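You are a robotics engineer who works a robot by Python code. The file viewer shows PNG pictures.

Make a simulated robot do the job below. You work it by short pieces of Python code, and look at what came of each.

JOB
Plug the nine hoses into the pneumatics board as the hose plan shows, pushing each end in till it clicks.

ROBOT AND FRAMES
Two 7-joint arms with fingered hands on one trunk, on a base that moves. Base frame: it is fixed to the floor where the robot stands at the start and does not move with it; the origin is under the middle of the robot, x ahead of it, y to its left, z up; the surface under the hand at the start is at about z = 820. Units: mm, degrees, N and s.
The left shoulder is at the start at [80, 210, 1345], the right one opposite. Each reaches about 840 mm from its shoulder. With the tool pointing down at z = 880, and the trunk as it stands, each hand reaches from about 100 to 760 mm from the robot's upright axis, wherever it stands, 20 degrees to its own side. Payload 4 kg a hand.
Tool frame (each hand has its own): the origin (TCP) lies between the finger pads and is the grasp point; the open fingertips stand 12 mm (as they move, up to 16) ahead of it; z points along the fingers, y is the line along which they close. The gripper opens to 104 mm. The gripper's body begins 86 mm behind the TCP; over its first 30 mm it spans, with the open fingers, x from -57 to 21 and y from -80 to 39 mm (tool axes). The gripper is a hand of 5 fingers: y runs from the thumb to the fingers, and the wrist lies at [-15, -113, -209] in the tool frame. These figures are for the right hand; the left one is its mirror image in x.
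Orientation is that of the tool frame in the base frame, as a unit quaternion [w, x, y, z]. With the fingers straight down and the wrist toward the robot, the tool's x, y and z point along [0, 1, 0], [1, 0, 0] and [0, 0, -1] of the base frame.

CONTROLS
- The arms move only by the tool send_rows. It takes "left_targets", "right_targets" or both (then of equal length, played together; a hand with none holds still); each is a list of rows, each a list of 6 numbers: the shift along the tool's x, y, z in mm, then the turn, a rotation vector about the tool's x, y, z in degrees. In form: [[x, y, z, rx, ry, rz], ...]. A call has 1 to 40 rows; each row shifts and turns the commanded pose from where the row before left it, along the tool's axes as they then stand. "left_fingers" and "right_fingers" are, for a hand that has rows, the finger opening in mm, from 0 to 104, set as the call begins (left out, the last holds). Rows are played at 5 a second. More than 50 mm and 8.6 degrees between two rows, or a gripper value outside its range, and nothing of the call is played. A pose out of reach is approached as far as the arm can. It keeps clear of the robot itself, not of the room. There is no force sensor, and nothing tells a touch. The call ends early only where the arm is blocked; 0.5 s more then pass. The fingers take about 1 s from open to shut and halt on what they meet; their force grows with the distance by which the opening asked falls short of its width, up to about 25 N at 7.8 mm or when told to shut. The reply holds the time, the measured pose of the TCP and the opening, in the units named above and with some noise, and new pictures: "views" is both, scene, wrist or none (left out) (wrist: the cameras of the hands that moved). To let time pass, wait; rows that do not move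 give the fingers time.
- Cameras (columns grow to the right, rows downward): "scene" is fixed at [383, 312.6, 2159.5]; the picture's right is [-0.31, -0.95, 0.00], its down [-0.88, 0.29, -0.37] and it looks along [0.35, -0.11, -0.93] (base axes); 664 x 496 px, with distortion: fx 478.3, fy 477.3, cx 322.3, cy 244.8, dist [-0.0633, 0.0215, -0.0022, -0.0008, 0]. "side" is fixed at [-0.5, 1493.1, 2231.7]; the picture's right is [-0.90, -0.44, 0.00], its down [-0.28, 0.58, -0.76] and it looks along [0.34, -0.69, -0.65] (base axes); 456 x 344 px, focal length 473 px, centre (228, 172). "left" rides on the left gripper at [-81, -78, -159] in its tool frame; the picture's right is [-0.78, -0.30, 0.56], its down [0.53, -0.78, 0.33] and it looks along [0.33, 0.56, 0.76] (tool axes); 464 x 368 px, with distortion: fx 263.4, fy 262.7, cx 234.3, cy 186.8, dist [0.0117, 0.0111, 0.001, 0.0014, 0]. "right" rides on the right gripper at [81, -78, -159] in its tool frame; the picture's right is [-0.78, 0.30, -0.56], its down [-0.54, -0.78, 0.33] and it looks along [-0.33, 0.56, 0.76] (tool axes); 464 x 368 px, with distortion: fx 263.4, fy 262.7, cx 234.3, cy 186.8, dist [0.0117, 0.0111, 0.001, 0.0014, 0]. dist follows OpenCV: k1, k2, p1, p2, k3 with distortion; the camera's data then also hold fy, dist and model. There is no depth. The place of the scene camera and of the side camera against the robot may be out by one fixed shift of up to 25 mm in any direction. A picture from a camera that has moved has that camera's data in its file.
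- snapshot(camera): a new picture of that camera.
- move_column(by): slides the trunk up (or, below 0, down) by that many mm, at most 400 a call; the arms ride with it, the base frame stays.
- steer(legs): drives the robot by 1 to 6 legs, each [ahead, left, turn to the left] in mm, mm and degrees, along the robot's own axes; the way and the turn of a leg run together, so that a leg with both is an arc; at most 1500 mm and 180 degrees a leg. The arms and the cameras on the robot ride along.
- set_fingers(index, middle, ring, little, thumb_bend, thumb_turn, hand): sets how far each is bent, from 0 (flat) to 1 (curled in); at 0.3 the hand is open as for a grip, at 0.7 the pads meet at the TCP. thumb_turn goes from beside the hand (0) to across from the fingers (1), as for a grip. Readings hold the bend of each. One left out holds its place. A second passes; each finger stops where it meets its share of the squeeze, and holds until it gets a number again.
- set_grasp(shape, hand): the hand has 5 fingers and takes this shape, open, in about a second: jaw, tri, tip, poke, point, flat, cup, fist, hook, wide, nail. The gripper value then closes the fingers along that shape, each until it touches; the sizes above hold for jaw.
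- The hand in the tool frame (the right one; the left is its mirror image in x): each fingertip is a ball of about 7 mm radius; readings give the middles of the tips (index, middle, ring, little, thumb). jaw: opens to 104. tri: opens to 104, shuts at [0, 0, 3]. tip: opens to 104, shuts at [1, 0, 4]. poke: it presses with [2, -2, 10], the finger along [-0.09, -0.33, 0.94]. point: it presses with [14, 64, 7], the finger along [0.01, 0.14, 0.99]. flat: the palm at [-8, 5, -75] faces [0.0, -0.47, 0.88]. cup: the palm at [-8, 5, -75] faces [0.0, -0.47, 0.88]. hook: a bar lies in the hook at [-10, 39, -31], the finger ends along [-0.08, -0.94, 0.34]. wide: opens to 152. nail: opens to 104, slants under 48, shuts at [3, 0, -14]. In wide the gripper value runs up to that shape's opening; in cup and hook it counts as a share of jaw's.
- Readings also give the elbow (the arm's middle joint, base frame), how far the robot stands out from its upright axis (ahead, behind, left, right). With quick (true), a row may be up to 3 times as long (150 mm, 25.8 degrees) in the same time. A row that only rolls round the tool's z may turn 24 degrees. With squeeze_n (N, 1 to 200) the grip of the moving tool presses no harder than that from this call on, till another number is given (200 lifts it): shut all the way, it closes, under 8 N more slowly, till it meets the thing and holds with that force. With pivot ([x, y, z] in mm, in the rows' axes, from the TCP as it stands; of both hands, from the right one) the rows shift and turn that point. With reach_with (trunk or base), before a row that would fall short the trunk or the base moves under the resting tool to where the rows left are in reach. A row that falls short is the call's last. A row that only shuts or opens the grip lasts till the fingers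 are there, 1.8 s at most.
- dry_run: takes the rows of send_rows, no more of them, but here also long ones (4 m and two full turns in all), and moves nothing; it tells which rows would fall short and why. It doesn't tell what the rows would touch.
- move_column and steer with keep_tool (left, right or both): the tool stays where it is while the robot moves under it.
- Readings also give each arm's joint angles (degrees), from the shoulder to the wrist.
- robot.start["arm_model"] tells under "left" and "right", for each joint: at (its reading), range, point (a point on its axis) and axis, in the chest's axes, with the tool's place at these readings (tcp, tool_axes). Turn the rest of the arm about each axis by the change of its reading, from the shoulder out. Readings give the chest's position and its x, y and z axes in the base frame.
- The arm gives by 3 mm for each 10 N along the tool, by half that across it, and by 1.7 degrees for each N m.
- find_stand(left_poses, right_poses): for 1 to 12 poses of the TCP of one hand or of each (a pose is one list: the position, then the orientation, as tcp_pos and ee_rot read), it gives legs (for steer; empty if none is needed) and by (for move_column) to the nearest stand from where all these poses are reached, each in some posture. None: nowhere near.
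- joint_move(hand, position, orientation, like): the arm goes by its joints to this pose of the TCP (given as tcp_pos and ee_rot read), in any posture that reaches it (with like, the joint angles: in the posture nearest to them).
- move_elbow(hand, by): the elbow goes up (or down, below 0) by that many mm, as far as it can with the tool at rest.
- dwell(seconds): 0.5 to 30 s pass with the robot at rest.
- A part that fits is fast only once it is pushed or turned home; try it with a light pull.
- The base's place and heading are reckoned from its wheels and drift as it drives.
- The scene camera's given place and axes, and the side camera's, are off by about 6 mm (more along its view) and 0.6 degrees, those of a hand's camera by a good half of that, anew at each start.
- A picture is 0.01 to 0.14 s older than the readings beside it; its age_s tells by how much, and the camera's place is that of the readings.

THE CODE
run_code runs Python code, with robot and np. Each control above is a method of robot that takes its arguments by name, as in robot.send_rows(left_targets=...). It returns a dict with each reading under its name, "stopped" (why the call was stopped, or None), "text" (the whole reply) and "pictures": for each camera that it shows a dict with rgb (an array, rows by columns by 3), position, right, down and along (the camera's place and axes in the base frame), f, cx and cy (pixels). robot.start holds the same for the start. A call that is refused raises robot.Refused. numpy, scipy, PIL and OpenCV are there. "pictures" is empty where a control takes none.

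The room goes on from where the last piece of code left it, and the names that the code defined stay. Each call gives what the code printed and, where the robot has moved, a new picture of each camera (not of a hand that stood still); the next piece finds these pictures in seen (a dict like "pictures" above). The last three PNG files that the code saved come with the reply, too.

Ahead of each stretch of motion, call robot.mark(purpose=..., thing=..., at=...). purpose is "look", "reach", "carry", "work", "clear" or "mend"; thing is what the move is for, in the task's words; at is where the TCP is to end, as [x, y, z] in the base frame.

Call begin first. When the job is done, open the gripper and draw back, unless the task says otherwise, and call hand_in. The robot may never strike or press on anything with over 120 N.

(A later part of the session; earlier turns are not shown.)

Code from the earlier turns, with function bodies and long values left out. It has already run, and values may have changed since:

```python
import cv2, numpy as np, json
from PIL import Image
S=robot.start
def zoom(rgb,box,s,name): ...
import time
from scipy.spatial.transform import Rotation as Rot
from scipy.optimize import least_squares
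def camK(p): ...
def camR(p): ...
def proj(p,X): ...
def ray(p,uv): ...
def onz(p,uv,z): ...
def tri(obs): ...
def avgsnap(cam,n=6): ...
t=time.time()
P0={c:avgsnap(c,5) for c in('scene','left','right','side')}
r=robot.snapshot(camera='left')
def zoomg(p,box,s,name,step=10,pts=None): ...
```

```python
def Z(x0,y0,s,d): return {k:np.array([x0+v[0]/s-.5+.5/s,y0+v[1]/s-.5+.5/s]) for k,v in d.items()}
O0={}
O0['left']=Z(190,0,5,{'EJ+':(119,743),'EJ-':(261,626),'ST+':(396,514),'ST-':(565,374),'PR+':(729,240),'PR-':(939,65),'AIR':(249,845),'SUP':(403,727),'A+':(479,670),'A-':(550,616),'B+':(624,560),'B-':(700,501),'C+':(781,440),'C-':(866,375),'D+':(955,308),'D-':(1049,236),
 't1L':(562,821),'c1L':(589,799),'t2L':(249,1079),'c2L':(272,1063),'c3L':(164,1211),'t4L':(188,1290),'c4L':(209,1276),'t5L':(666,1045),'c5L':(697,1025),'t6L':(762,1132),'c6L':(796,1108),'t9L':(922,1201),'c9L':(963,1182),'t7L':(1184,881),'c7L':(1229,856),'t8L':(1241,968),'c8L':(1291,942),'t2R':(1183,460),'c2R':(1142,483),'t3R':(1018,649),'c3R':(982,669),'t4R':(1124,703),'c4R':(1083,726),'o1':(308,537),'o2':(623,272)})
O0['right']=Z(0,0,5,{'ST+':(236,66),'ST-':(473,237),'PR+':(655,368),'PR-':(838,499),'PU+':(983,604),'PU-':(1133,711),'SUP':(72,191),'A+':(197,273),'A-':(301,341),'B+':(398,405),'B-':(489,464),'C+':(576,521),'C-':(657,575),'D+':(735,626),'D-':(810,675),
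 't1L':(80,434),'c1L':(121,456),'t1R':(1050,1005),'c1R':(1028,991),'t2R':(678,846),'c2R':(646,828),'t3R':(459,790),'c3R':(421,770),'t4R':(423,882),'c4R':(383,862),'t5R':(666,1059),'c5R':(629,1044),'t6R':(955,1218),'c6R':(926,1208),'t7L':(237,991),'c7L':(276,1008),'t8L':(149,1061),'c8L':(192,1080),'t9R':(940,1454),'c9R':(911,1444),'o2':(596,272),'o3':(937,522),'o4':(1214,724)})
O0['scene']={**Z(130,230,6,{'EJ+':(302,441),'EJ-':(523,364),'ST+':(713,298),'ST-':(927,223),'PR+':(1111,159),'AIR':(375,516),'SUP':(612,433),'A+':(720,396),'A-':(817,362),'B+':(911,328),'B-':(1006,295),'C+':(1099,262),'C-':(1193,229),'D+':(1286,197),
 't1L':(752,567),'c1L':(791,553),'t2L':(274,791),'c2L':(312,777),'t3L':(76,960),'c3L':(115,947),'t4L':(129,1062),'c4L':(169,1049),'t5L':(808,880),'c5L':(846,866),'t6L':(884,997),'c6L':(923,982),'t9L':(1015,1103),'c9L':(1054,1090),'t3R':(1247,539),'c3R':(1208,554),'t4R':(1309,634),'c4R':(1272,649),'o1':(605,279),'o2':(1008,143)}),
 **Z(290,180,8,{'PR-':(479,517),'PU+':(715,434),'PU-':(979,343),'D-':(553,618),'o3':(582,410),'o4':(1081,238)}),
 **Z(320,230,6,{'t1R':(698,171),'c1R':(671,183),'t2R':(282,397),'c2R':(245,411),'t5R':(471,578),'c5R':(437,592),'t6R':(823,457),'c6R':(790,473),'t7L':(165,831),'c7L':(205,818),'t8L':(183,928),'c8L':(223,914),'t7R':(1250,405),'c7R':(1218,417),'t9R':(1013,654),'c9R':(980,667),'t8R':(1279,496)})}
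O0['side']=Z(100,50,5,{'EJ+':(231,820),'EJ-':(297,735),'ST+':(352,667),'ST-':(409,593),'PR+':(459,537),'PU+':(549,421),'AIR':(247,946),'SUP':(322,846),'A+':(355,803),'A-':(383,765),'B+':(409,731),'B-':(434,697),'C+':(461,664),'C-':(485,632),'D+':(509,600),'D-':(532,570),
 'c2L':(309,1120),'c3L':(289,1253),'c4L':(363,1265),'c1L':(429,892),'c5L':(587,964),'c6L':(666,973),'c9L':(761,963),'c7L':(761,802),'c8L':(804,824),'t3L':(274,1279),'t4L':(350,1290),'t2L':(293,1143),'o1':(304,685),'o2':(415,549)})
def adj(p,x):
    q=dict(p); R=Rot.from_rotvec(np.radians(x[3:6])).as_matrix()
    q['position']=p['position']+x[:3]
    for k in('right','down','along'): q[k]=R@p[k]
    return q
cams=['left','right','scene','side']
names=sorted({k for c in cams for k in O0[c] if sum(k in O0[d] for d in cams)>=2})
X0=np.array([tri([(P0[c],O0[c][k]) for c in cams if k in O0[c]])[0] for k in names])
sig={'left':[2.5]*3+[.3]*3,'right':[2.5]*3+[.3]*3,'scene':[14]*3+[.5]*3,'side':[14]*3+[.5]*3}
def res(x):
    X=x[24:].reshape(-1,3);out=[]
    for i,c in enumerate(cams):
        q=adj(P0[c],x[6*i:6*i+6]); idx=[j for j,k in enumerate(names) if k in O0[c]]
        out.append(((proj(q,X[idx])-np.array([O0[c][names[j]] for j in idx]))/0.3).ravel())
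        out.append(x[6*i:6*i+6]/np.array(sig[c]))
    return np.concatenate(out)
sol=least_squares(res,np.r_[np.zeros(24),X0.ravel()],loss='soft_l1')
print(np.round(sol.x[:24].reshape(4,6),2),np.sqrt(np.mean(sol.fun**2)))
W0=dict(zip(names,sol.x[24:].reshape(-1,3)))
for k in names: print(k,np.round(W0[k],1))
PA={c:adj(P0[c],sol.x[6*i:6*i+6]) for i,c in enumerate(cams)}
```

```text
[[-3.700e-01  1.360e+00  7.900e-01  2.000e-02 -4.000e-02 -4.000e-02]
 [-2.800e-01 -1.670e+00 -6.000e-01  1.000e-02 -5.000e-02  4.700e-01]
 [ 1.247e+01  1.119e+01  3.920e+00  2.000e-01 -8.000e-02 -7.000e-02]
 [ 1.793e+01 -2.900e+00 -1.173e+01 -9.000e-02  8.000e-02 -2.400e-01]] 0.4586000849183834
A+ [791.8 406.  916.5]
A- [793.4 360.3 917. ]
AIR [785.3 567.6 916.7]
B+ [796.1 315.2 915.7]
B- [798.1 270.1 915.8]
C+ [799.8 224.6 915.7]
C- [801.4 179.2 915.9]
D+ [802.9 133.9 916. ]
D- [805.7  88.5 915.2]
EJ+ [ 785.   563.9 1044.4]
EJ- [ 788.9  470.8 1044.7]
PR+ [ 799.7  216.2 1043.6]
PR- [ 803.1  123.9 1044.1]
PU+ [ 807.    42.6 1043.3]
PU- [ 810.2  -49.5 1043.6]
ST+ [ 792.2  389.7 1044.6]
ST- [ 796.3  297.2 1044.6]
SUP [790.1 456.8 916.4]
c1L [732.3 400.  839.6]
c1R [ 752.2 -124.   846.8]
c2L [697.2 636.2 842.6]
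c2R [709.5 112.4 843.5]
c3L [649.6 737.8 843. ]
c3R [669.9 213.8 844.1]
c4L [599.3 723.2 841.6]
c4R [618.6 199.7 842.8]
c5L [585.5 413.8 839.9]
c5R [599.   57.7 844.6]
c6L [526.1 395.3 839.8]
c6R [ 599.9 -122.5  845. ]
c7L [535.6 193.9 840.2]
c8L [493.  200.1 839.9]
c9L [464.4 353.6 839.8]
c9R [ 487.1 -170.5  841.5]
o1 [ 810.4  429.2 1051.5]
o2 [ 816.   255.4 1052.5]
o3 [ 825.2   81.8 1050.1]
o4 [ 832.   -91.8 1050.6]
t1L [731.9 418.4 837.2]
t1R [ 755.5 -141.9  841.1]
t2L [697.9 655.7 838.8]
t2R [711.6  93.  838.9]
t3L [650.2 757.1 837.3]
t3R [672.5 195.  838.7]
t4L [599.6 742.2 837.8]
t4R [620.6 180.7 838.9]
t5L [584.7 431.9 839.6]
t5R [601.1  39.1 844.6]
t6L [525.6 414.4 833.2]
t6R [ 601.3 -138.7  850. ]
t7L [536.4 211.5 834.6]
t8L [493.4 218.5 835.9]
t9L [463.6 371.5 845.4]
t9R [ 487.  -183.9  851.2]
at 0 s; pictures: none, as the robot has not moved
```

```python
for i in range(4):
    r=robot.snapshot(camera='left'); p=r['pictures']['left']; print(list(r.keys()) if i==0 else '',p['position'],p['along'],p['right'])
print([m for m in dir(robot) if not m.startswith('_')])
AM=S['arm_model']
def fk(hand,q,full=False):
    m=AM[hand]; R=np.eye(3); t=np.zeros(3); pts=[];axs=[]
    for i in range(7):
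        a=np.array(m['axis'][i]);a/=np.linalg.norm(a);p=np.array(m['point'][i])
        pts.append(R@p+t);axs.append(R@a)
        Ri=Rot.from_rotvec(a*np.radians(q[i]-m['at'][i])).as_matrix()
        t=R@(p-Ri@p)+t; R=R@Ri
    T=np.array(m['tool_axes']).T; U,_,Vt=np.linalg.svd(T);T=U@Vt
    if full: return R@np.array(m['tcp'])+t,R@T,np.array(pts),np.array(axs)
    return R@np.array(m['tcp'])+t,R@T
def ik(hand,pos,Rw,chest,q0,iters=80,wmid=0.03):
    rg=np.array(AM[hand]['range']);lo,hi=rg[:,0]+2,rg[:,1]-2;q=np.clip(np.array(q0,float),lo,hi)
    Rc=Rot.from_euler('z',chest[3] if len(chest)>3 else 0,degrees=True).as_matrix()
    pt=Rc.T@(np.array(pos)-chest[:3]);Rt=Rc.T@Rw
    for it in range(iters):
        p,R,pts,axs=fk(hand,q,True)
        e=np.r_[pt-p,200*Rot.from_matrix(Rt@R.T).as_rotvec()]
        J=np.vstack([np.cross(axs,p-pts).T,200*axs.T])
        Ji=J.T@np.linalg.inv(J@J.T+100*np.eye(6))
        u=(q-(lo+hi)/2)/((hi-lo)/2)
        dq=Ji@e-(np.eye(7)-Ji@J)@(wmid*5*u**3)
        dq*=min(1,0.3/np.abs(dq).max())
        q=np.clip(q+np.degrees(dq),lo,hi)
    p,R,pts,axs=fk(hand,q,True)
    return q,np.linalg.norm(pt-p),np.degrees(np.linalg.norm(Rot.from_matrix(Rt@R.T).as_rotvec())),Rc@pts[3]+chest[:3]
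def Rgrip(hand,yaw,theta,roll=0,pitch=0):
    # plug axis has heading yaw; tool tilted by theta; roll>0 brings the wrist over the plug
    s=1 if hand=='right' else -1
    th=np.radians(theta)
    x=s*np.array([np.cos(th),0,np.sin(th)]); z=np.array([np.sin(th),0,-np.cos(th)]); y=np.cross(z,x)
    R=np.c_[x,y,z]
    return Rot.from_euler('z',yaw,degrees=True).as_matrix()@Rot.from_euler('y',-pitch,degrees=True).as_matrix()@Rot.from_euler('x',s*roll,degrees=True).as_matrix()@R
print(np.round(Rgrip('left',-90,0),2),np.round(Rgrip('right',0,45,40)@[-15,-113,-209]),np.round(Rgrip('left',0,45,40)@[15,-113,-209]))
for ch in ([150,-50,1345],[150,-50,1250],[120,-100,1280]):
  print(ch)
  q=AM['left']['at']
  for nm,pos,R in [('R5',[598,72,841],Rgrip('left',-88,45)),('SUP',[773,457,916],Rgrip('left',2,45,0)),('SUP30',[773,457,916],Rgrip('left',2,45,30)),('R2',[709,126,841],Rgrip('left',-88,45)),('C-',[784,179,916],Rgrip('left',2,45,0)),('C-30',[784,179,916],Rgrip('left',2,45,30)),('R1',[752,-110,841],Rgrip('left',-88,45)),('PU+',[790,43,1044],Rgrip('left',2,45,0)),('PU+30',[790,43,1044],Rgrip('left',2,45,30)),('PU+60',[790,43,1044],Rgrip('left',2,45,60))]:
    q,ep,er,el=ik('left',pos,R,np.array(ch,float),q)
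    print(nm,np.round(q),round(ep,1),round(er,1),np.round(el))
```

```text
['stopped', 'text', 'taken', 'pictures'] [ 323.7  352.1 1489.5] [ 0.555   0.3328 -0.7624] [-0.2975 -0.7764 -0.5555]
 [ 323.7  352.1 1489.5] [ 0.555   0.3328 -0.7624] [-0.2975 -0.7764 -0.5555]
 [ 323.7  352.1 1489.5] [ 0.555   0.3328 -0.7624] [-0.2975 -0.7764 -0.5555]
 [ 323.7  352.1 1489.5] [ 0.555   0.3328 -0.7624] [-0.2975 -0.7764 -0.5555]
['Refused', 'start']
[[-0.  1.  0.]
 [ 1.  0.  0.]
 [ 0.  0. -1.]] [-158.   -2.  178.] [-158.    2.  178.]
[150, -50, 1345]
R5 [ 35.  -2. -19.  75.  59. -54. -27.] 0.0 0.0 [ 198.  146. 1047.]
SUP [  7.  32.  34.  52. -44. -28.  91.] 0.0 0.0 [ 374.  166. 1084.]
SUP30 [ 17.  42.  40.  47.  -9. -48.  65.] 0.0 0.0 [ 412.  201. 1113.]
R2 [  9.  22.  18.  48.  54. -58. -34.] 0.0 0.0 [ 324.  167. 1061.]
C- [-37.  30.  41.  57. -73. -54. 132.] 0.0 0.0 [ 330.   66. 1079.]
C-30 [-40.  36.  66.  68. -37. -48. 101.] 0.0 0.0 [ 346.   36. 1098.]
R1 [-24.  32.  20.  35.  50. -28. -17.] 0.0 0.0 [ 355.   95. 1081.]
PU+ [-51.  46.  42.  60. -80. -73. 127.] 0.0 0.0 [ 348.   -9. 1127.]
PU+30 [-56.  53.  66.  75. -59. -63. 112.] 0.0 0.0 [ 343.  -47. 1159.]
PU+60 [-51.  58.  81.  81. -30. -67.  96.] 0.0 0.0 [ 370.  -49. 1182.]
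[150, -50, 1250]
R5 [ 33.  -4. -17.  95.  49. -64. -10.] 0.0 0.0 [192. 142. 952.]
SUP [ 12.  32.  21.  68. -31. -46.  83.] 0.0 0.0 [371. 181. 988.]
SUP30 [ 14.  45.  39.  61. -11. -64.  67.] 0.0 0.0 [ 427.  196. 1030.]
R2 [ 11.  20.  12.  70.  49. -67. -15.] 0.0 0.0 [311. 170. 962.]
C- [-40.  33.  41.  73. -65. -63. 116.] 0.0 0.0 [336.  52. 991.]
C-30 [-42.  44.  68.  81. -41. -61.  93.] 0.0 0.0 [ 366.    7. 1031.]
R1 [-30.  29.  25.  59.  29. -43.   7.] 0.0 0.0 [335.  87. 980.]
PU+ [-52.  55.  43.  68. -82. -78. 115.] 0.0 0.0 [ 361.  -36. 1065.]
PU+30 [-56.  65.  64.  80. -67. -71. 104.] 0.0 0.0 [ 363.  -74. 1116.]
PU+60 [-51.  73.  80.  87. -44. -75.  93.] 0.0 0.0 [ 391.  -76. 1157.]
[120, -100, 1280]
R5 [ 39.   5. -18.  81.  55. -65. -18.] 0.0 0.0 [199. 118. 980.]
SUP [ 16.  43.  29.  48. -37. -33.  80.] 0.0 0.0 [ 383.  151. 1049.]
SUP30 [ 25.  55.  39.  37. -14. -51.  64.] 0.0 0.0 [ 418.  196. 1096.]
R2 [ 16.  30.  15.  51.  49. -67. -27.] 0.0 0.0 [ 326.  140. 1011.]
C- [-31.  37.  45.  63. -68. -52. 115.] 0.0 0.0 [ 334.   11. 1031.]
C-30 [-29.  45.  64.  69. -37. -55.  89.] 0.0 0.0 [ 369.   -9. 1064.]
R1 [-21.  34.  26.  47.  37. -43.  -9.] 0.0 0.0 [ 335.   47. 1021.]
PU+ [-45.  53.  43.  65. -79. -71. 114.] 0.0 0.0 [ 351.  -62. 1087.]
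PU+30 [-47.  63.  65.  75. -61. -67. 100.] 0.0 0.0 [ 363.  -96. 1135.]
PU+60 [-40.  68.  78.  79. -37. -74.  90.] 0.0 0.0 [ 396.  -85. 1165.]
at 0 s; pictures: none, as the robot has not moved
```

```python
robot.mark(purpose="reach",thing="red hose, right end",at=[598,72,841])
r=robot.set_grasp(shape='tip',hand='left')
print(r['text'])
pl=avgsnap('left',2); ps=avgsnap('side',3)
zoomg(pl,(0,0,464,368),3,'a.png',20)
zoomg(ps,(220,80,340,190),9,'b.png',20)
```

```text
t: 0.9
left_tcp_pos: [404.6, 434.5, 1331.0]
left_ee_rot: [0.0, 0.707, 0.707, -0.003]
left_gripper_width: 103.4
left_shape: tip
left_bend: [0.31, 0.9, 0.92, 0.92, 0.3, 0.97]
left_fingertips: [[-0.9, 58.0, 2.9], [8.7, -2.8, -42.8], [25.5, -8.1, -49.6], [36.2, -9.4, -54.9], [0.1, -59.2, 1.8]]
left_joint angles: [73.2, 79.8, -27.9, 96.1, 72.8, -115.4, 5.6]
left_elbow: [154.0, 490.8, 1277.2]
right_tcp_pos: [426.5, 15.1, 1373.5]
right_ee_rot: [0.0, 0.707, 0.707, -0.001]
right_gripper_width: 103.5
right_shape: jaw
right_bend: [0.3, 0.3, 0.3, 0.3, 0.3, 0.97]
right_fingertips: [[5.9, 58.0, 2.8], [-11.1, 59.1, 4.0], [-27.8, 58.6, 0.0], [-42.6, 57.1, -18.9], [-0.3, -58.7, 2.8]]
right_joint angles: [8.2, 112.5, -58.9, 90.8, 74.8, -115.5, 76.3]
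right_elbow: [353.7, -267.9, 1451.7]
trunk travel left (down, up): [-720.0, 120.0]
robot x, y, heading: [1.8, -1.8, 0.0]
stands out: [504.0, 270.0, 555.0, 331.0]
chest position: [2.2, 1.0, 1345.6]
chest axes: [[1.0, 0.0, -0.0023], [0.0, 1.0, -0.0013], [0.0023, 0.0013, 1.0]]
at 1 s; pictures: scene, side, a.png, b.png
```

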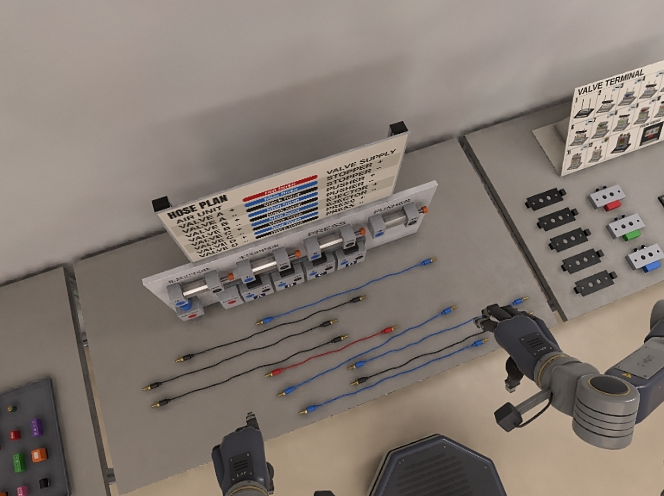

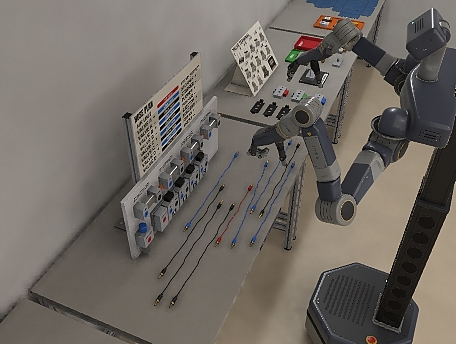

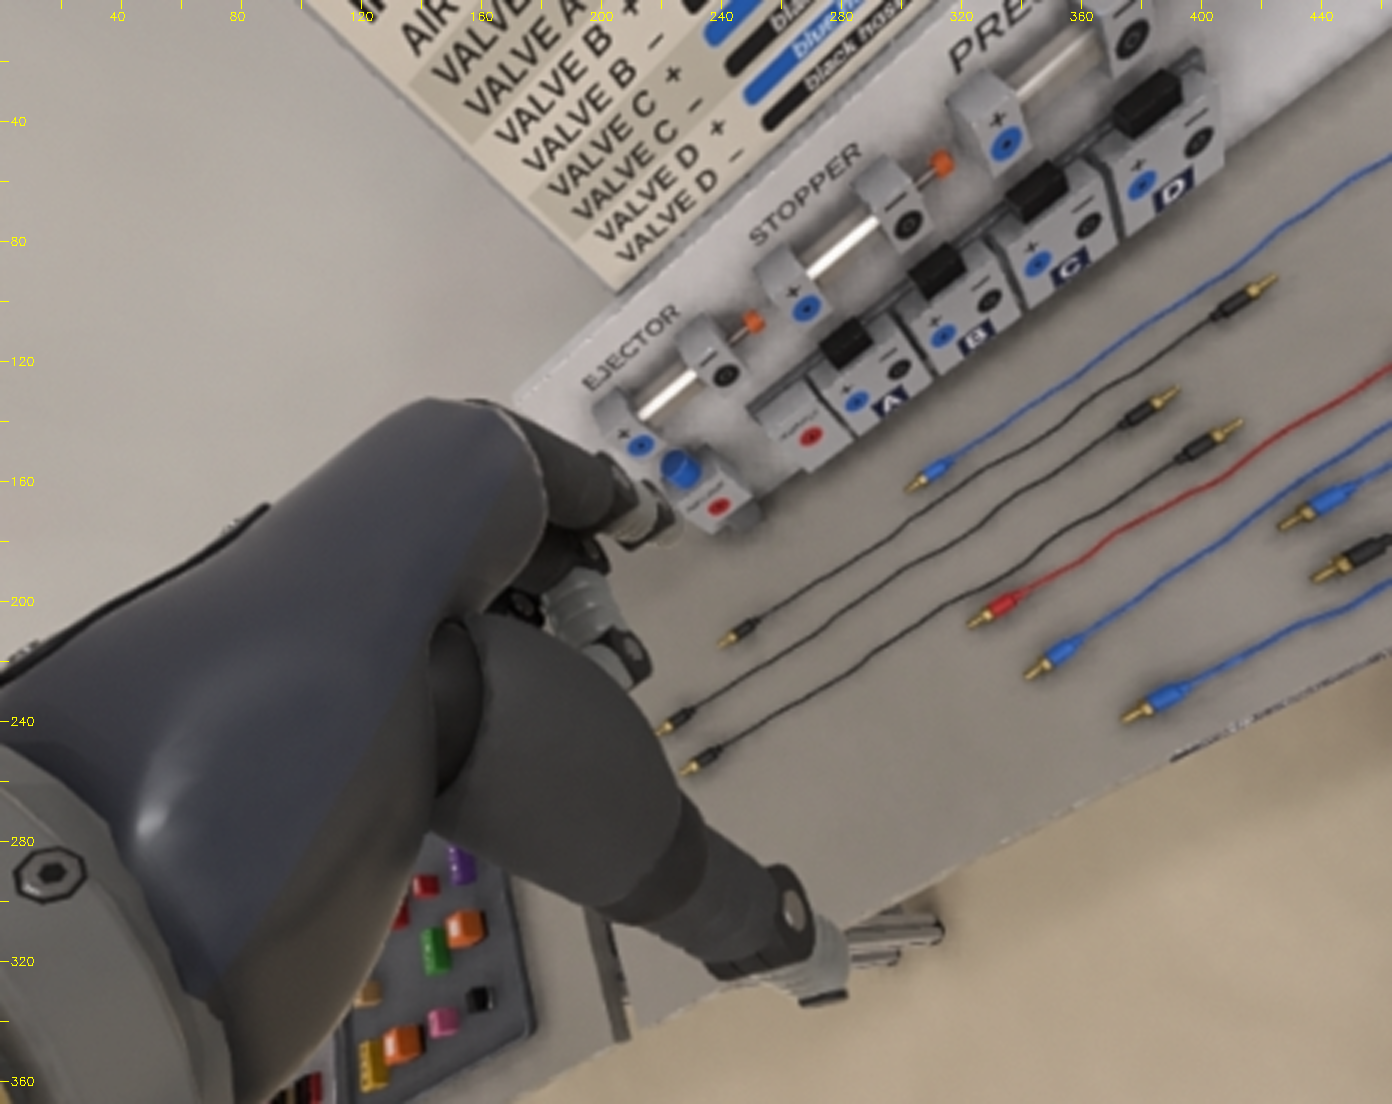

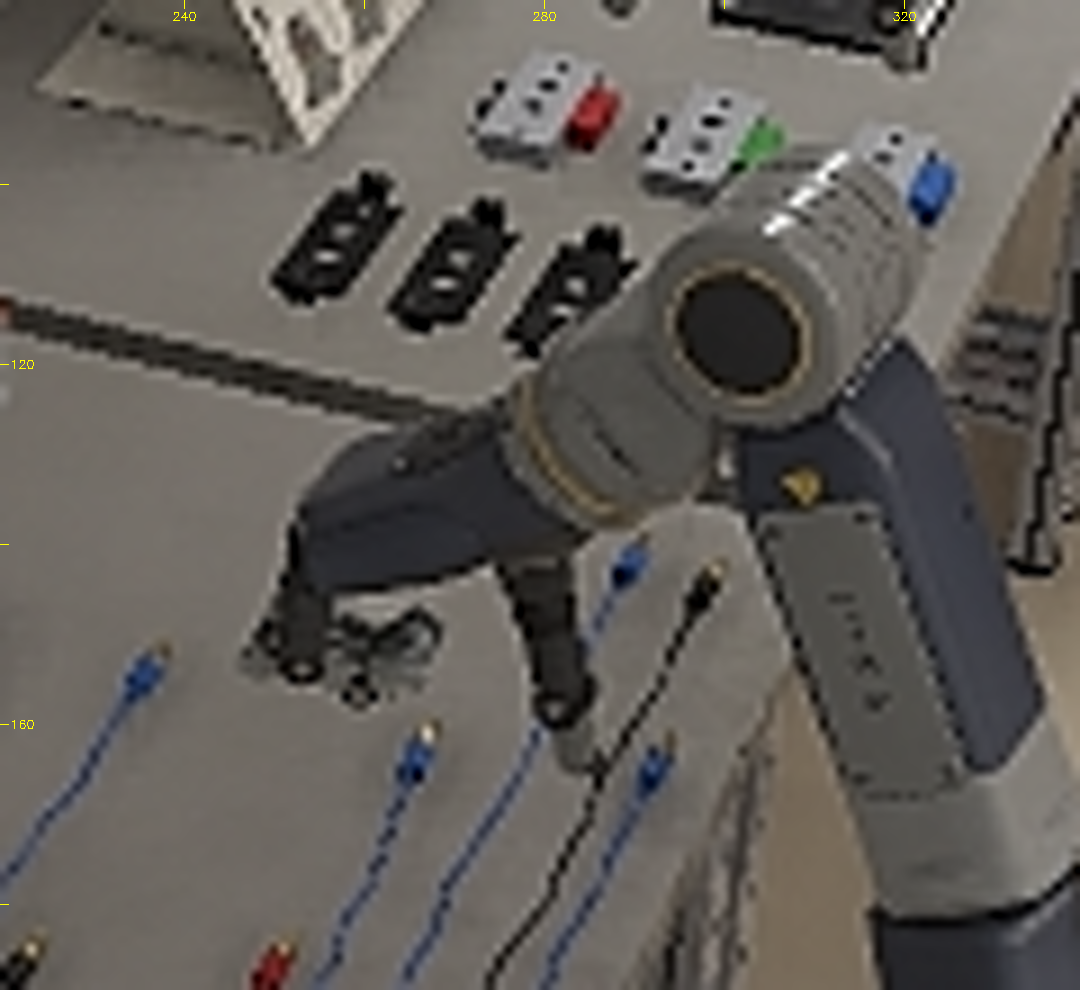

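```python
print(onz(PA['scene'],[430,434],250),onz(PA['scene'],[430,434],350))
print([np.round(onz(PA['scene'],u,833)) for u in [(120,494),(298,429),(494,350),(560,323),(75,262),(462,138)]])
TH=35
def tst(hand,ch,lst,q=None):
    q=AM[hand]['at'] if q is None else q
    for nm,pos,R in lst:
        q,ep,er,el=ik(hand,pos,R,np.array(ch,float),q)
        print(' ',hand,nm,np.round(q),round(ep,1),round(er,1),np.round(el))
for ch in ([230,130,1300],[250,150,1345],[200,200,1280]):
  print(ch)
  tst('right',ch,[('L1',[732,386,841],Rgrip('right',92,TH)),('B+',[779,315,916],Rgrip('right',2,TH,0)),('B+30',[779,315,916],Rgrip('right',2,TH,30)),('B+50',[779,315,916],Rgrip('right',2,TH,50))])
  tst('left',ch,[('R2',[709,126,841],Rgrip('left',-88,TH)),('C-',[784,179,916],Rgrip('left',2,TH,0)),('C-30',[784,179,916],Rgrip('left',2,TH,30)),('R1',[752,-110,841],Rgrip('left',-88,TH)),('PU+30',[790,43,1044],Rgrip('left',2,TH,30)),('PU+60',[790,43,1044],Rgrip('left',2,TH,60))])
```

```text
[268.11972032 -53.88894043 250.        ] [274.77520441 -34.15031819 350.        ]
[array([412., 863., 833.]), array([427., 385., 833.]), array([ 454., -192.,  833.]), array([ 463., -406.,  833.]), array([1080.,  887.,  833.]), array([1122., -395.,  833.])]
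[230, 130, 1300]
  right L1 [-34.  38. -31.  42.  -4. -31.  79.] 0.0 0.0 [ 456.    5. 1054.]
  right B+ [-58.  83.  -6.   4. -42. -80. 170.] 203.8 27.8 [ 466.  168. 1245.]
  right B+30 [-62.  57.  41.  33. -62. -71. 154.] 0.1 0.0 [ 411.  141. 1127.]
  right B+50 [-71.  55.  67.  53. -53. -57. 138.] 0.0 0.0 [ 368.  152. 1122.]
  left R2 [ 92. -19. -88.  84.  19. -48.  -4.] 0.1 0.0 [ 291.  239. 1017.]
  left C- [105. -58. -92.  61.  69.  62. -47.] 18.1 2.1 [ 353.   89. 1139.]
  left C-30 [105. -55. -91.  80. 115.  57. -73.] 13.5 1.5 [ 351.   97. 1126.]
  left R1 [ 105.  -47. -108.   43.  152.   23. -155.] 62.8 5.6 [ 345.  125. 1092.]
  left PU+30 [ 105.  -64. -108.   68.   98.   74.  -56.] 49.0 6.1 [ 358.   76. 1163.]
  left PU+60 [ 105.  -64. -101.   85.  134.   71.  -69.] 17.3 2.3 [ 358.   74. 1166.]
[250, 150, 1345]
  right L1 [-35.  33. -26.  41. -10. -25.  81.] 0.0 0.0 [ 452.   16. 1083.]
  right B+ [-57.  77.   1.   4. -49. -79. 170.] 182.6 22.3 [ 483.  180. 1258.]
  right B+30 [-65.  51.  45.  38. -61. -68. 155.] 0.1 0.0 [ 407.  147. 1144.]
  right B+50 [-75.  49.  71.  55. -50. -53. 137.] 0.0 0.0 [ 368.  157. 1143.]
  left R2 [ 81. -13. -87.  77.  22. -36.   2.] 0.2 0.0 [ 297.  296. 1053.]
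  left C- [105. -55. -89.  54.  66.  62. -38.] 8.4 1.0 [ 372.  116. 1174.]
  left C-30 [102. -51. -88.  76. 115.  52. -65.] 0.1 0.0 [ 356.  127. 1155.]
  left R1 [ 105.  -47. -106.   31.  137.   13. -142.] 87.3 7.8 [ 364.  146. 1136.]
  left PU+30 [ 102.  -64. -103.   65.   96.   69.  -49.] 29.2 3.3 [ 363.   92. 1210.]
  left PU+60 [101. -63. -95.  83. 135.  64. -67.] 0.1 0.0 [ 356.   93. 1206.]
[200, 200, 1280]
  right L1 [-17.  34. -39.  55.   9. -35.  65.] 0.0 0.0 [ 429.   21. 1023.]
  right B+ [-50.  71.  -8.   4. -40. -84. 161.] 32.0 4.9 [ 457.  199. 1163.]
  right B+30 [-62.  54.  49.  49. -60. -72. 138.] 0.0 0.0 [ 374.  202. 1092.]
  right B+50 [-68.  55.  71.  63. -48. -61. 122.] 0.0 0.0 [ 351.  219. 1102.]
  left R2 [  7.  17. -43.  77.  12. -40.  49.] 0.0 0.0 [348. 431. 989.]
  left C- [-53.  51.  29.  39. -71. -87. 142.] 0.0 0.0 [ 404.  226. 1078.]
  left C-30 [-65.  50.  62.  66. -61. -70. 125.] 0.0 0.0 [ 357.  199. 1080.]
  left R1 [-49.  59.  23.   7. -48. -19.  81.] 0.4 0.0 [ 434.  216. 1111.]
  left PU+30 [-62.  72.  50.  43. -72. -83. 141.] 0.0 0.0 [ 397.  154. 1174.]
  left PU+60 [-69.  70.  72.  67. -53. -68. 124.] 0.0 0.0 [ 359.  139. 1174.]
at 1 s; pictures: none, as the robot has not moved
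```

```python
def Rq(q): return Rot.from_quat([q[1],q[2],q[3],q[0]]).as_matrix()
pos=np.array(r['left_tcp_pos']);Rl=Rq(r['left_ee_rot'])
tips=np.array(r['left_fingertips'])
psA=dict(PA['side']);psA['rgb']=avgsnap('side',8)['rgb']
zoomg(psA,(235,130,295,175),20,'b.png',10,proj(psA,pos+tips@Rl.T))
zoomg(pl,(160,130,300,345),6,'a.png',10,proj(pl,pos+tips@Rl.T))
def onplane(p,uv,p0,n):
    rr=ray(p,uv); return p['position']+rr*((p0-p['position'])@n/(rr@n))
for uv,x in [((252.9,154.2),43),((259.5,156.4),40),((264.5,155),36)]:
    print(np.round(Rl.T@(onplane(psA,uv,pos+Rl[:,0]*x,Rl[:,0])-pos),1))
for uv,x in [((209.5,217.5),2),((195,183),3)]:
    print(np.round(Rl.T@(onplane(pl,uv,pos+Rl[:,0]*x,Rl[:,0])-pos),1))
print(Rl.T@(pl['position']-pos),Rl.T@pl['along'],Rl.T@pl['right'])
```

```text
[ 43.   22.7 -38.5]
[ 40.    2.9 -35. ]
[ 36.  -10.8 -42. ]
[  2.    7.7 -23.3]
[  3.   37.4 -27.7]
[ -83.1723551   -81.6723551  -158.10337049] [0.33553046 0.55743046 0.75942462] [-0.77473745 -0.29533745  0.55905065]
at 1 s; pictures: b.png, a.png
```

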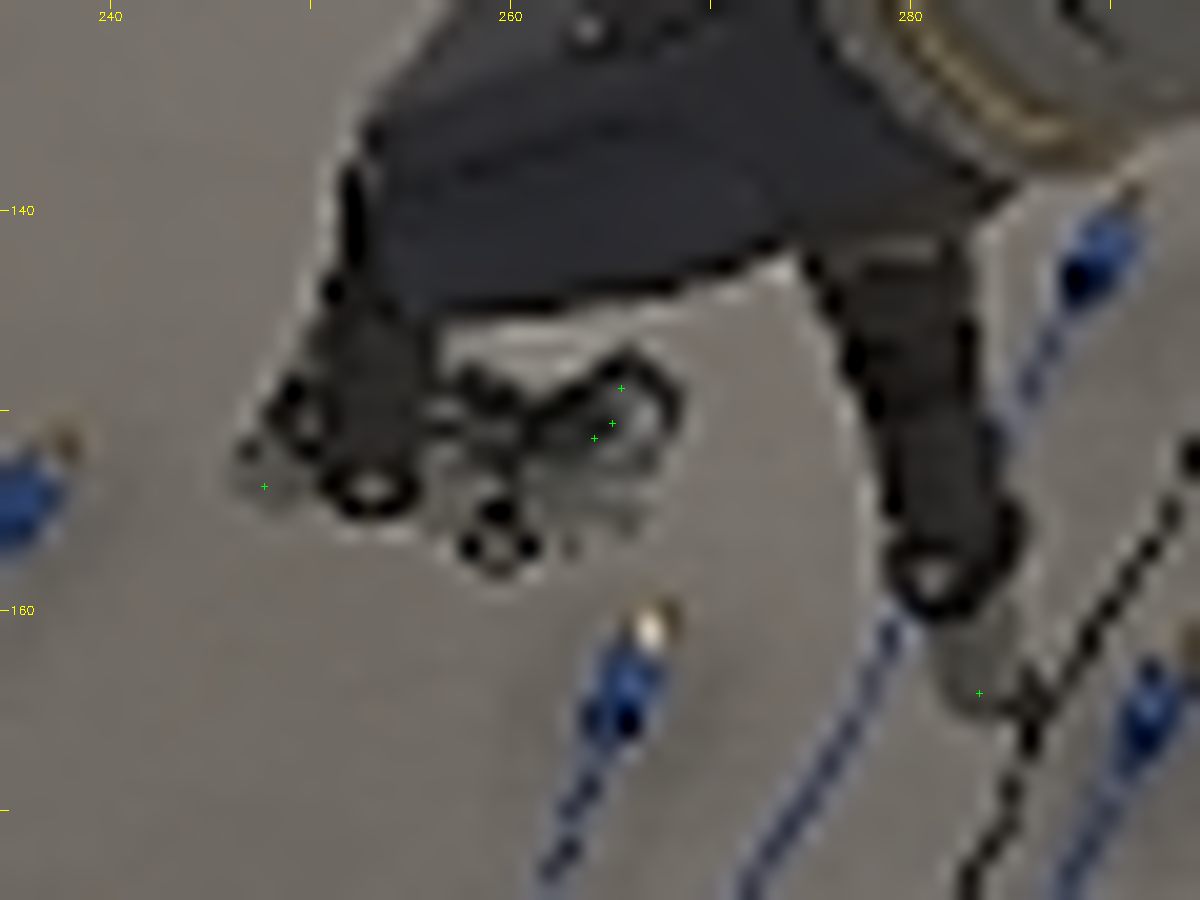

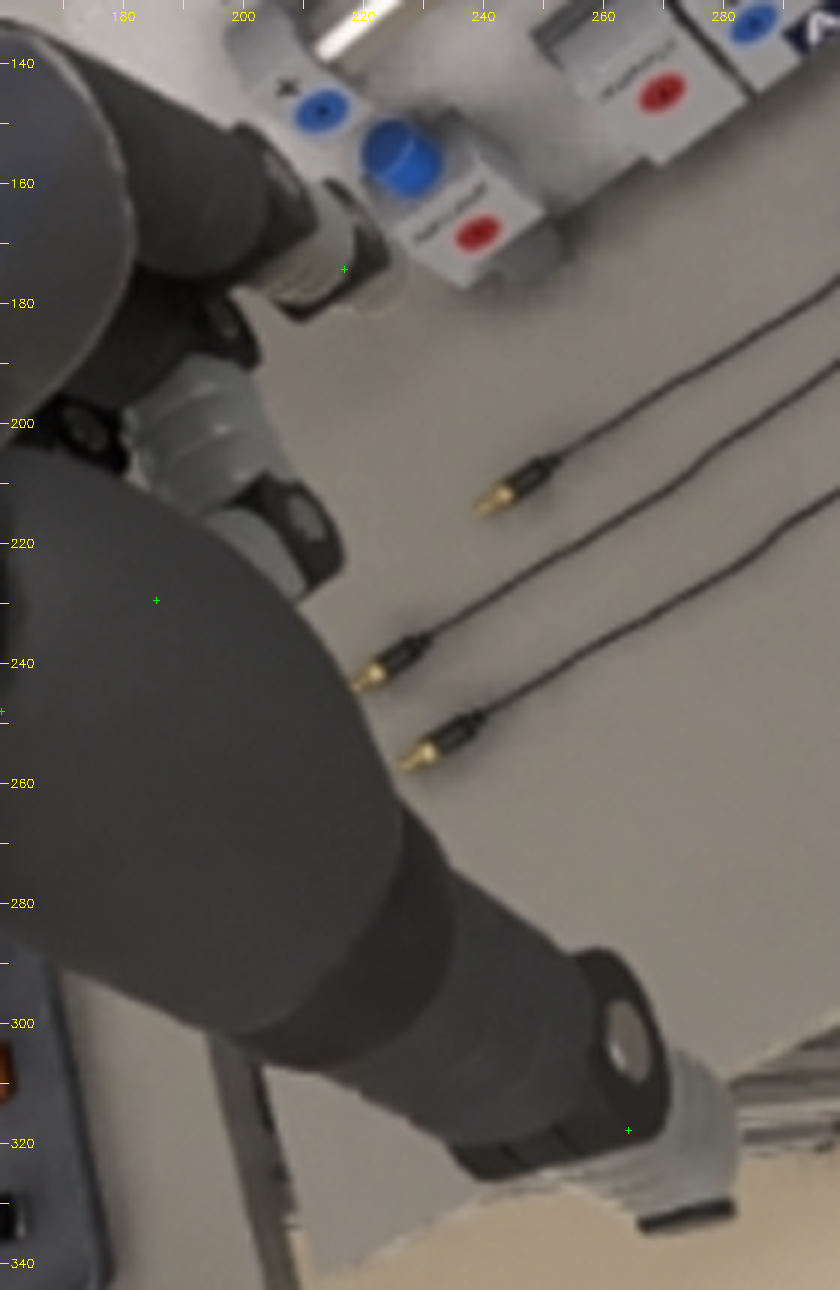

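```python
from scipy.interpolate import CubicSpline, PchipInterpolator
from scipy.spatial.transform import Slerp, RotationSpline
ST={'r':r}; LOG=[]
def upd(r,tag=''):
    ST['r']=r; LOG.append((tag,{k:v for k,v in r.items() if k not in('pictures','text')}))
    if r.get('stopped'): print('STOPPED',r['stopped'])
    return r
def pose(h,r=None):
    r=r or ST['r']; return np.array(r[h+'_tcp_pos'],float),Rq(r[h+'_ee_rot'])
def plan(p0,R0,wps,vmm=42,vdeg=7.5,ease=True,nmin=1):
    Ps=np.array([p0]+[w[0] for w in wps],float); Rs=Rot.from_matrix([R0]+[w[1] for w in wps])
    seg=[max(np.linalg.norm(Ps[i+1]-Ps[i])/vmm,np.degrees((Rs[i+1]*Rs[i].inv()).magnitude())/vdeg,1e-3) for i in range(len(wps))]
    s=np.r_[0,np.cumsum(seg)]
    fp=PchipInterpolator(s,Ps) if len(wps)>1 else (lambda u: Ps[0]+np.outer(u/s[-1],Ps[1]-Ps[0]))
    fr=Slerp(s,Rs)
    n=max(nmin,int(np.ceil(s[-1]))+(2 if ease and s[-1]>2 else 0))
    while True:
        w=np.ones(n)
        if ease and n>=4: w[0]=.4;w[1]=.8;w[-1]=.35;w[-2]=.75
        u=np.clip(np.r_[0,np.cumsum(w)]/w.sum()*s[-1],0,s[-1])
        P=fp(u);RR=fr(u).as_matrix()
        rows=[np.r_[RR[i].T@(P[i+1]-P[i]),np.degrees(Rot.from_matrix(RR[i].T@RR[i+1]).as_rotvec())] for i in range(n)]
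        if max(np.linalg.norm(x[:3]) for x in rows)<49 and max(np.linalg.norm(x[3:]) for x in rows)<8.5: break
        n+=1
    return [[round(float(v),3) for v in x] for x in rows]
def show(h,r=None):
    r=r or ST['r'];p,R=pose(h,r)
    print(h,'t',r['t'],'pos',p,'w',r[h+'_gripper_width'],'tips',r[h+'_fingertips'][0],r[h+'_fingertips'][4],'q',np.round(r[h+'_joint angles']),'el',np.round(r[h+'_elbow']))
def move(h,wps,fing=None,views='none',dry=False,other=None,ofing=None,**kw):
    pk={k:kw.pop(k) for k in('vmm','vdeg','ease','nmin') if k in kw}
    p0,R0=pose(h); rows=plan(p0,R0,wps,**pk); a={}
    if other is not None:
        o='left' if h=='right' else 'right'
        ro=plan(*pose(o),other,**{**pk,'nmin':len(rows)})
        if len(ro)>len(rows): rows=plan(p0,R0,wps,**{**pk,'nmin':len(ro)})
        a[o+'_targets']=ro
        if ofing is not None: a[o+'_fingers']=ofing
    a[h+'_targets']=rows
    if dry:
        d=robot.dry_run(**{k:v for k,v in a.items() if k.endswith('targets')}); print(len(rows),'rows:',d['text']); return d
    if fing is not None: a[h+'_fingers']=fing
    r=upd(robot.send_rows(views=views,**a,**kw),'move '+h)
    p,R=pose(h); print(len(rows),'rows err',np.round(p-wps[-1][0],1),np.round(np.degrees(Rot.from_matrix(R@wps[-1][1].T).as_rotvec()),2)); show(h)
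    return r
robot.mark(purpose="reach",thing="blue hose, left end",at=[732,386,841])
upd(robot.set_grasp(shape='tip',hand='right'))
r=upd(robot.steer(legs=[[200,320,0]]))
print(r['text'])
move('right',[([700,360,980],Rgrip('right',92,TH))],dry=True)
```

```text
t: 4.7
left_tcp_pos: [607.6, 751.5, 1330.6]
left_ee_rot: [0.002, 0.709, 0.705, -0.003]
left_gripper_width: 103.9
left_shape: tip
left_bend: [0.3, 0.93, 0.95, 0.96, 0.3, 0.97]
left_fingertips: [[0.1, 57.5, 2.3], [8.5, -2.2, -46.5], [25.0, -7.3, -54.9], [36.6, -7.4, -61.0], [-0.3, -59.2, 2.2]]
left_joint angles: [73.2, 79.8, -27.9, 96.0, 72.7, -115.4, 5.5]
left_elbow: [359.0, 812.8, 1274.3]
right_tcp_pos: [629.1, 332.2, 1372.9]
right_ee_rot: [0.001, 0.709, 0.705, -0.003]
right_gripper_width: 104.0
right_shape: tip
right_bend: [0.3, 0.93, 0.95, 0.96, 0.3, 0.97]
right_fingertips: [[0.3, 57.8, 2.8], [-9.0, -2.6, -46.6], [-25.0, -7.2, -55.3], [-36.7, -8.1, -60.5], [0.2, -60.4, 1.4]]
right_joint angles: [8.1, 112.5, -59.0, 90.8, 74.7, -115.4, 76.3]
right_elbow: [553.0, 49.3, 1450.1]
trunk travel left (down, up): [-720.0, 120.0]
robot x, y, heading: [199.2, 317.8, -0.4]
stands out: [497.0, 270.0, 556.0, 329.0]
chest position: [203.9, 321.9, 1345.1]
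chest axes: [[1.0, -0.006, -0.003], [0.006, 1.0, -0.0026], [0.003, 0.0025, 1.0]]
12 rows: every row is in reach
right fingertips at the last pose, as now bent (base frame): [[756.0, 363.0, 980.0], [696.0, 325.0, 1014.0], [693.0, 308.0, 1012.0], [692.0, 294.0, 1010.0], [638.0, 359.0, 980.0]]
at 5 s; pictures: scene, right, left, side
```

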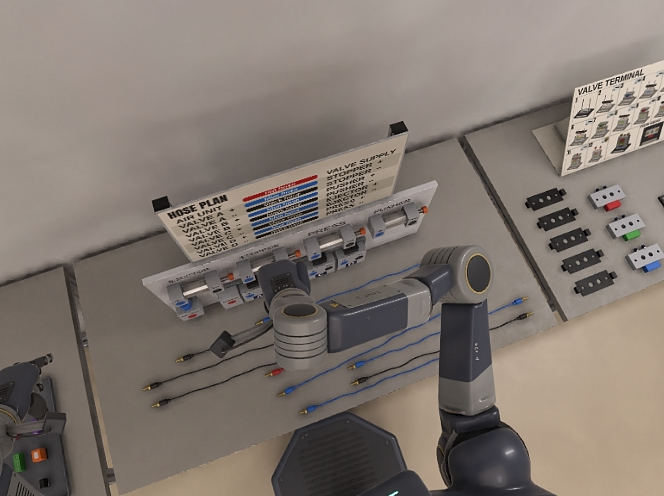

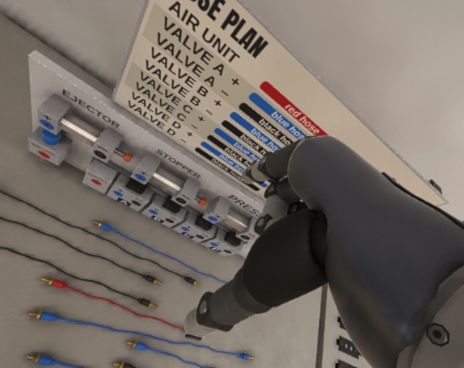

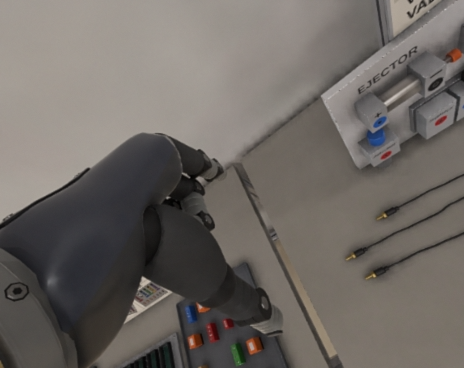

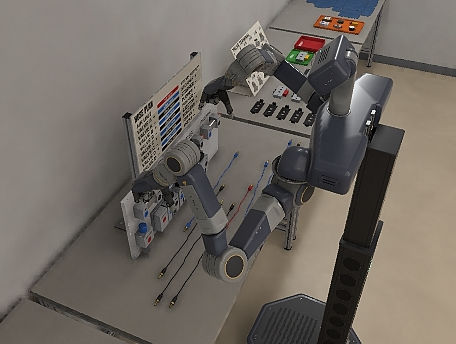

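```python
PORTS=['AIR','SUP','A+','A-','B+','B-','C+','C-','D+','D-','EJ+','EJ-','ST+','ST-','PR+','PR-','PU+','PU-']
for rr_,nm in((S,'start'),(r,'now')):
  for h in('left','right'):
    p=rr_['pictures'][h];pos,R=pose(h,rr_);print(nm,h,np.round(R.T@(p['position']-pos),1),np.round(R.T@p['along'],4),np.round(R.T@p['right'],4))
VIEWS=[];EPOCH=[1]
def grab(h,n=3,tag=''):
    ps=[robot.snapshot(camera=h)['pictures'][h] for i in range(n)]
    p=dict(ps[-1]); p['rgb']=np.mean([q['rgb'].astype(float) for q in ps],0).round().astype(np.uint8)
    p['tcp'],p['R']=pose(h);p['hand']=h;p['ep']=EPOCH[0];p['tag']=tag;p['obs']={};p['tips']=np.array(ST['r'][h+'_fingertips'])
    return p
vr=grab('right');vl=grab('left')
print(vr['position'],r['pictures']['right']['position'])
WP={k:W0[k].copy() for k in PORTS}
BYAW=np.radians(2.35);BN=np.array([np.cos(BYAW),np.sin(BYAW),0]);BU=np.array([-BN[1],BN[0],0]);BZ=np.array([0,0,1.])
def rect(p,C,half=24,res=0.5,U=None,V=None):
    U=-BU if U is None else U; V=-BZ if V is None else V
    g=np.arange(-half,half+1e-6,res);gu,gv=np.meshgrid(g,g)
    uv=proj(p,C+gu.reshape(-1,1)*U+gv.reshape(-1,1)*V).reshape(len(g),len(g),2).astype(np.float32)
    return cv2.remap(p['rgb'],uv[...,0],uv[...,1],cv2.INTER_CUBIC,borderMode=cv2.BORDER_CONSTANT)
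def montage(p,W,name,half=24):
    ims=[cv2.resize(rect(p,W[k],half),(160,160)) for k in PORTS]
    for im,k in zip(ims,PORTS):
        cv2.putText(im,k,(2,12),0,.45,(0,255,0),1);cv2.drawMarker(im,(80,80),(0,255,0),cv2.MARKER_CROSS,6,1)
    Image.fromarray(np.vstack([np.hstack(ims[i*6:i*6+6]) for i in range(3)])).save(name)
montage(vr,WP,'a.png');montage(P0['left'],WP,'b.png');montage(vl,WP,'c.png')
```

```text
start left [ -83.   -81.6 -158.1] [0.335  0.5572 0.7599] [-0.7748 -0.2959  0.5585]
start right [  81.3  -78.4 -160.5] [-0.3345  0.5555  0.7613] [-0.7766  0.2952 -0.5565]
Traceback (most recent call last):
  File "code10", line 5, in <module>
    p=rr_['pictures'][h];pos,R=pose(h,rr_);print(nm,h,np.round(R.T@(p['position']-pos),1),np.round(R.T@p['along'],4),np.round(R.T@p['right'],4))
      ~~~~~~~~~~~~~~~^^^
KeyError: 'left'
at 5 s; pictures: none, as the robot has not moved
```

```python
VIEWS=[];EPOCH=[1]
def grab(h,n=3,tag=''):
    ps=[robot.snapshot(camera=h)['pictures'][h] for i in range(n)]
    p=dict(ps[-1]); p['rgb']=np.mean([q['rgb'].astype(float) for q in ps],0).round().astype(np.uint8)
    p['tcp'],p['R']=pose(h);p['hand']=h;p['ep']=EPOCH[0];p['tag']=tag;p['obs']={};p['tips']=np.array(ST['r'][h+'_fingertips'])
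    return p
vr=grab('right');vl=grab('left')
for h,p in(('left',vl),('right',vr),('left',seen['left']),('right',seen['right'])):
    pos,R=pose(h);print(h,np.round(R.T@(p['position']-pos),1),np.round(R.T@p['along'],4),np.round(R.T@p['right'],4))
WP={k:W0[k].copy() for k in PORTS}
BYAW=np.radians(2.35);BN=np.array([np.cos(BYAW),np.sin(BYAW),0]);BU=np.array([-BN[1],BN[0],0]);BZ=np.array([0,0,1.])
def rect(p,C,half=24,res=0.5,U=None,V=None):
    U=-BU if U is None else U; V=-BZ if V is None else V
    g=np.arange(-half,half+1e-6,res);gu,gv=np.meshgrid(g,g)
    uv=proj(p,C+gu.reshape(-1,1)*U+gv.reshape(-1,1)*V).reshape(len(g),len(g),2).astype(np.float32)
    return cv2.remap(p['rgb'],uv[...,0],uv[...,1],cv2.INTER_CUBIC,borderMode=cv2.BORDER_CONSTANT)
def montage(p,W,name,half=24):
    ims=[cv2.resize(rect(p,W[k],half),(160,160)) for k in PORTS]
    for im,k in zip(ims,PORTS):
        cv2.putText(im,k,(2,12),0,.45,(0,255,0),1);cv2.drawMarker(im,(80,80),(0,255,0),cv2.MARKER_CROSS,6,1)
    Image.fromarray(np.vstack([np.hstack(ims[i*6:i*6+6]) for i in range(3)])).save(name)
montage(vr,WP,'a.png');montage(P0['left'],WP,'b.png');montage(vl,WP,'c.png')
```

```text
left [ -81.3  -81.2 -156.9] [0.3366 0.5538 0.7616] [-0.7747 -0.2968  0.5583]
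right [  82.6  -78.1 -159.7] [-0.3332  0.5549  0.7622] [-0.7773  0.296  -0.5551]
left [ -81.3  -81.2 -156.9] [0.3366 0.5538 0.7616] [-0.7747 -0.2968  0.5583]
right [  82.6  -78.1 -159.7] [-0.3332  0.5549  0.7622] [-0.7773  0.296  -0.5551]
at 5 s; pictures: a.png, b.png, c.png
```

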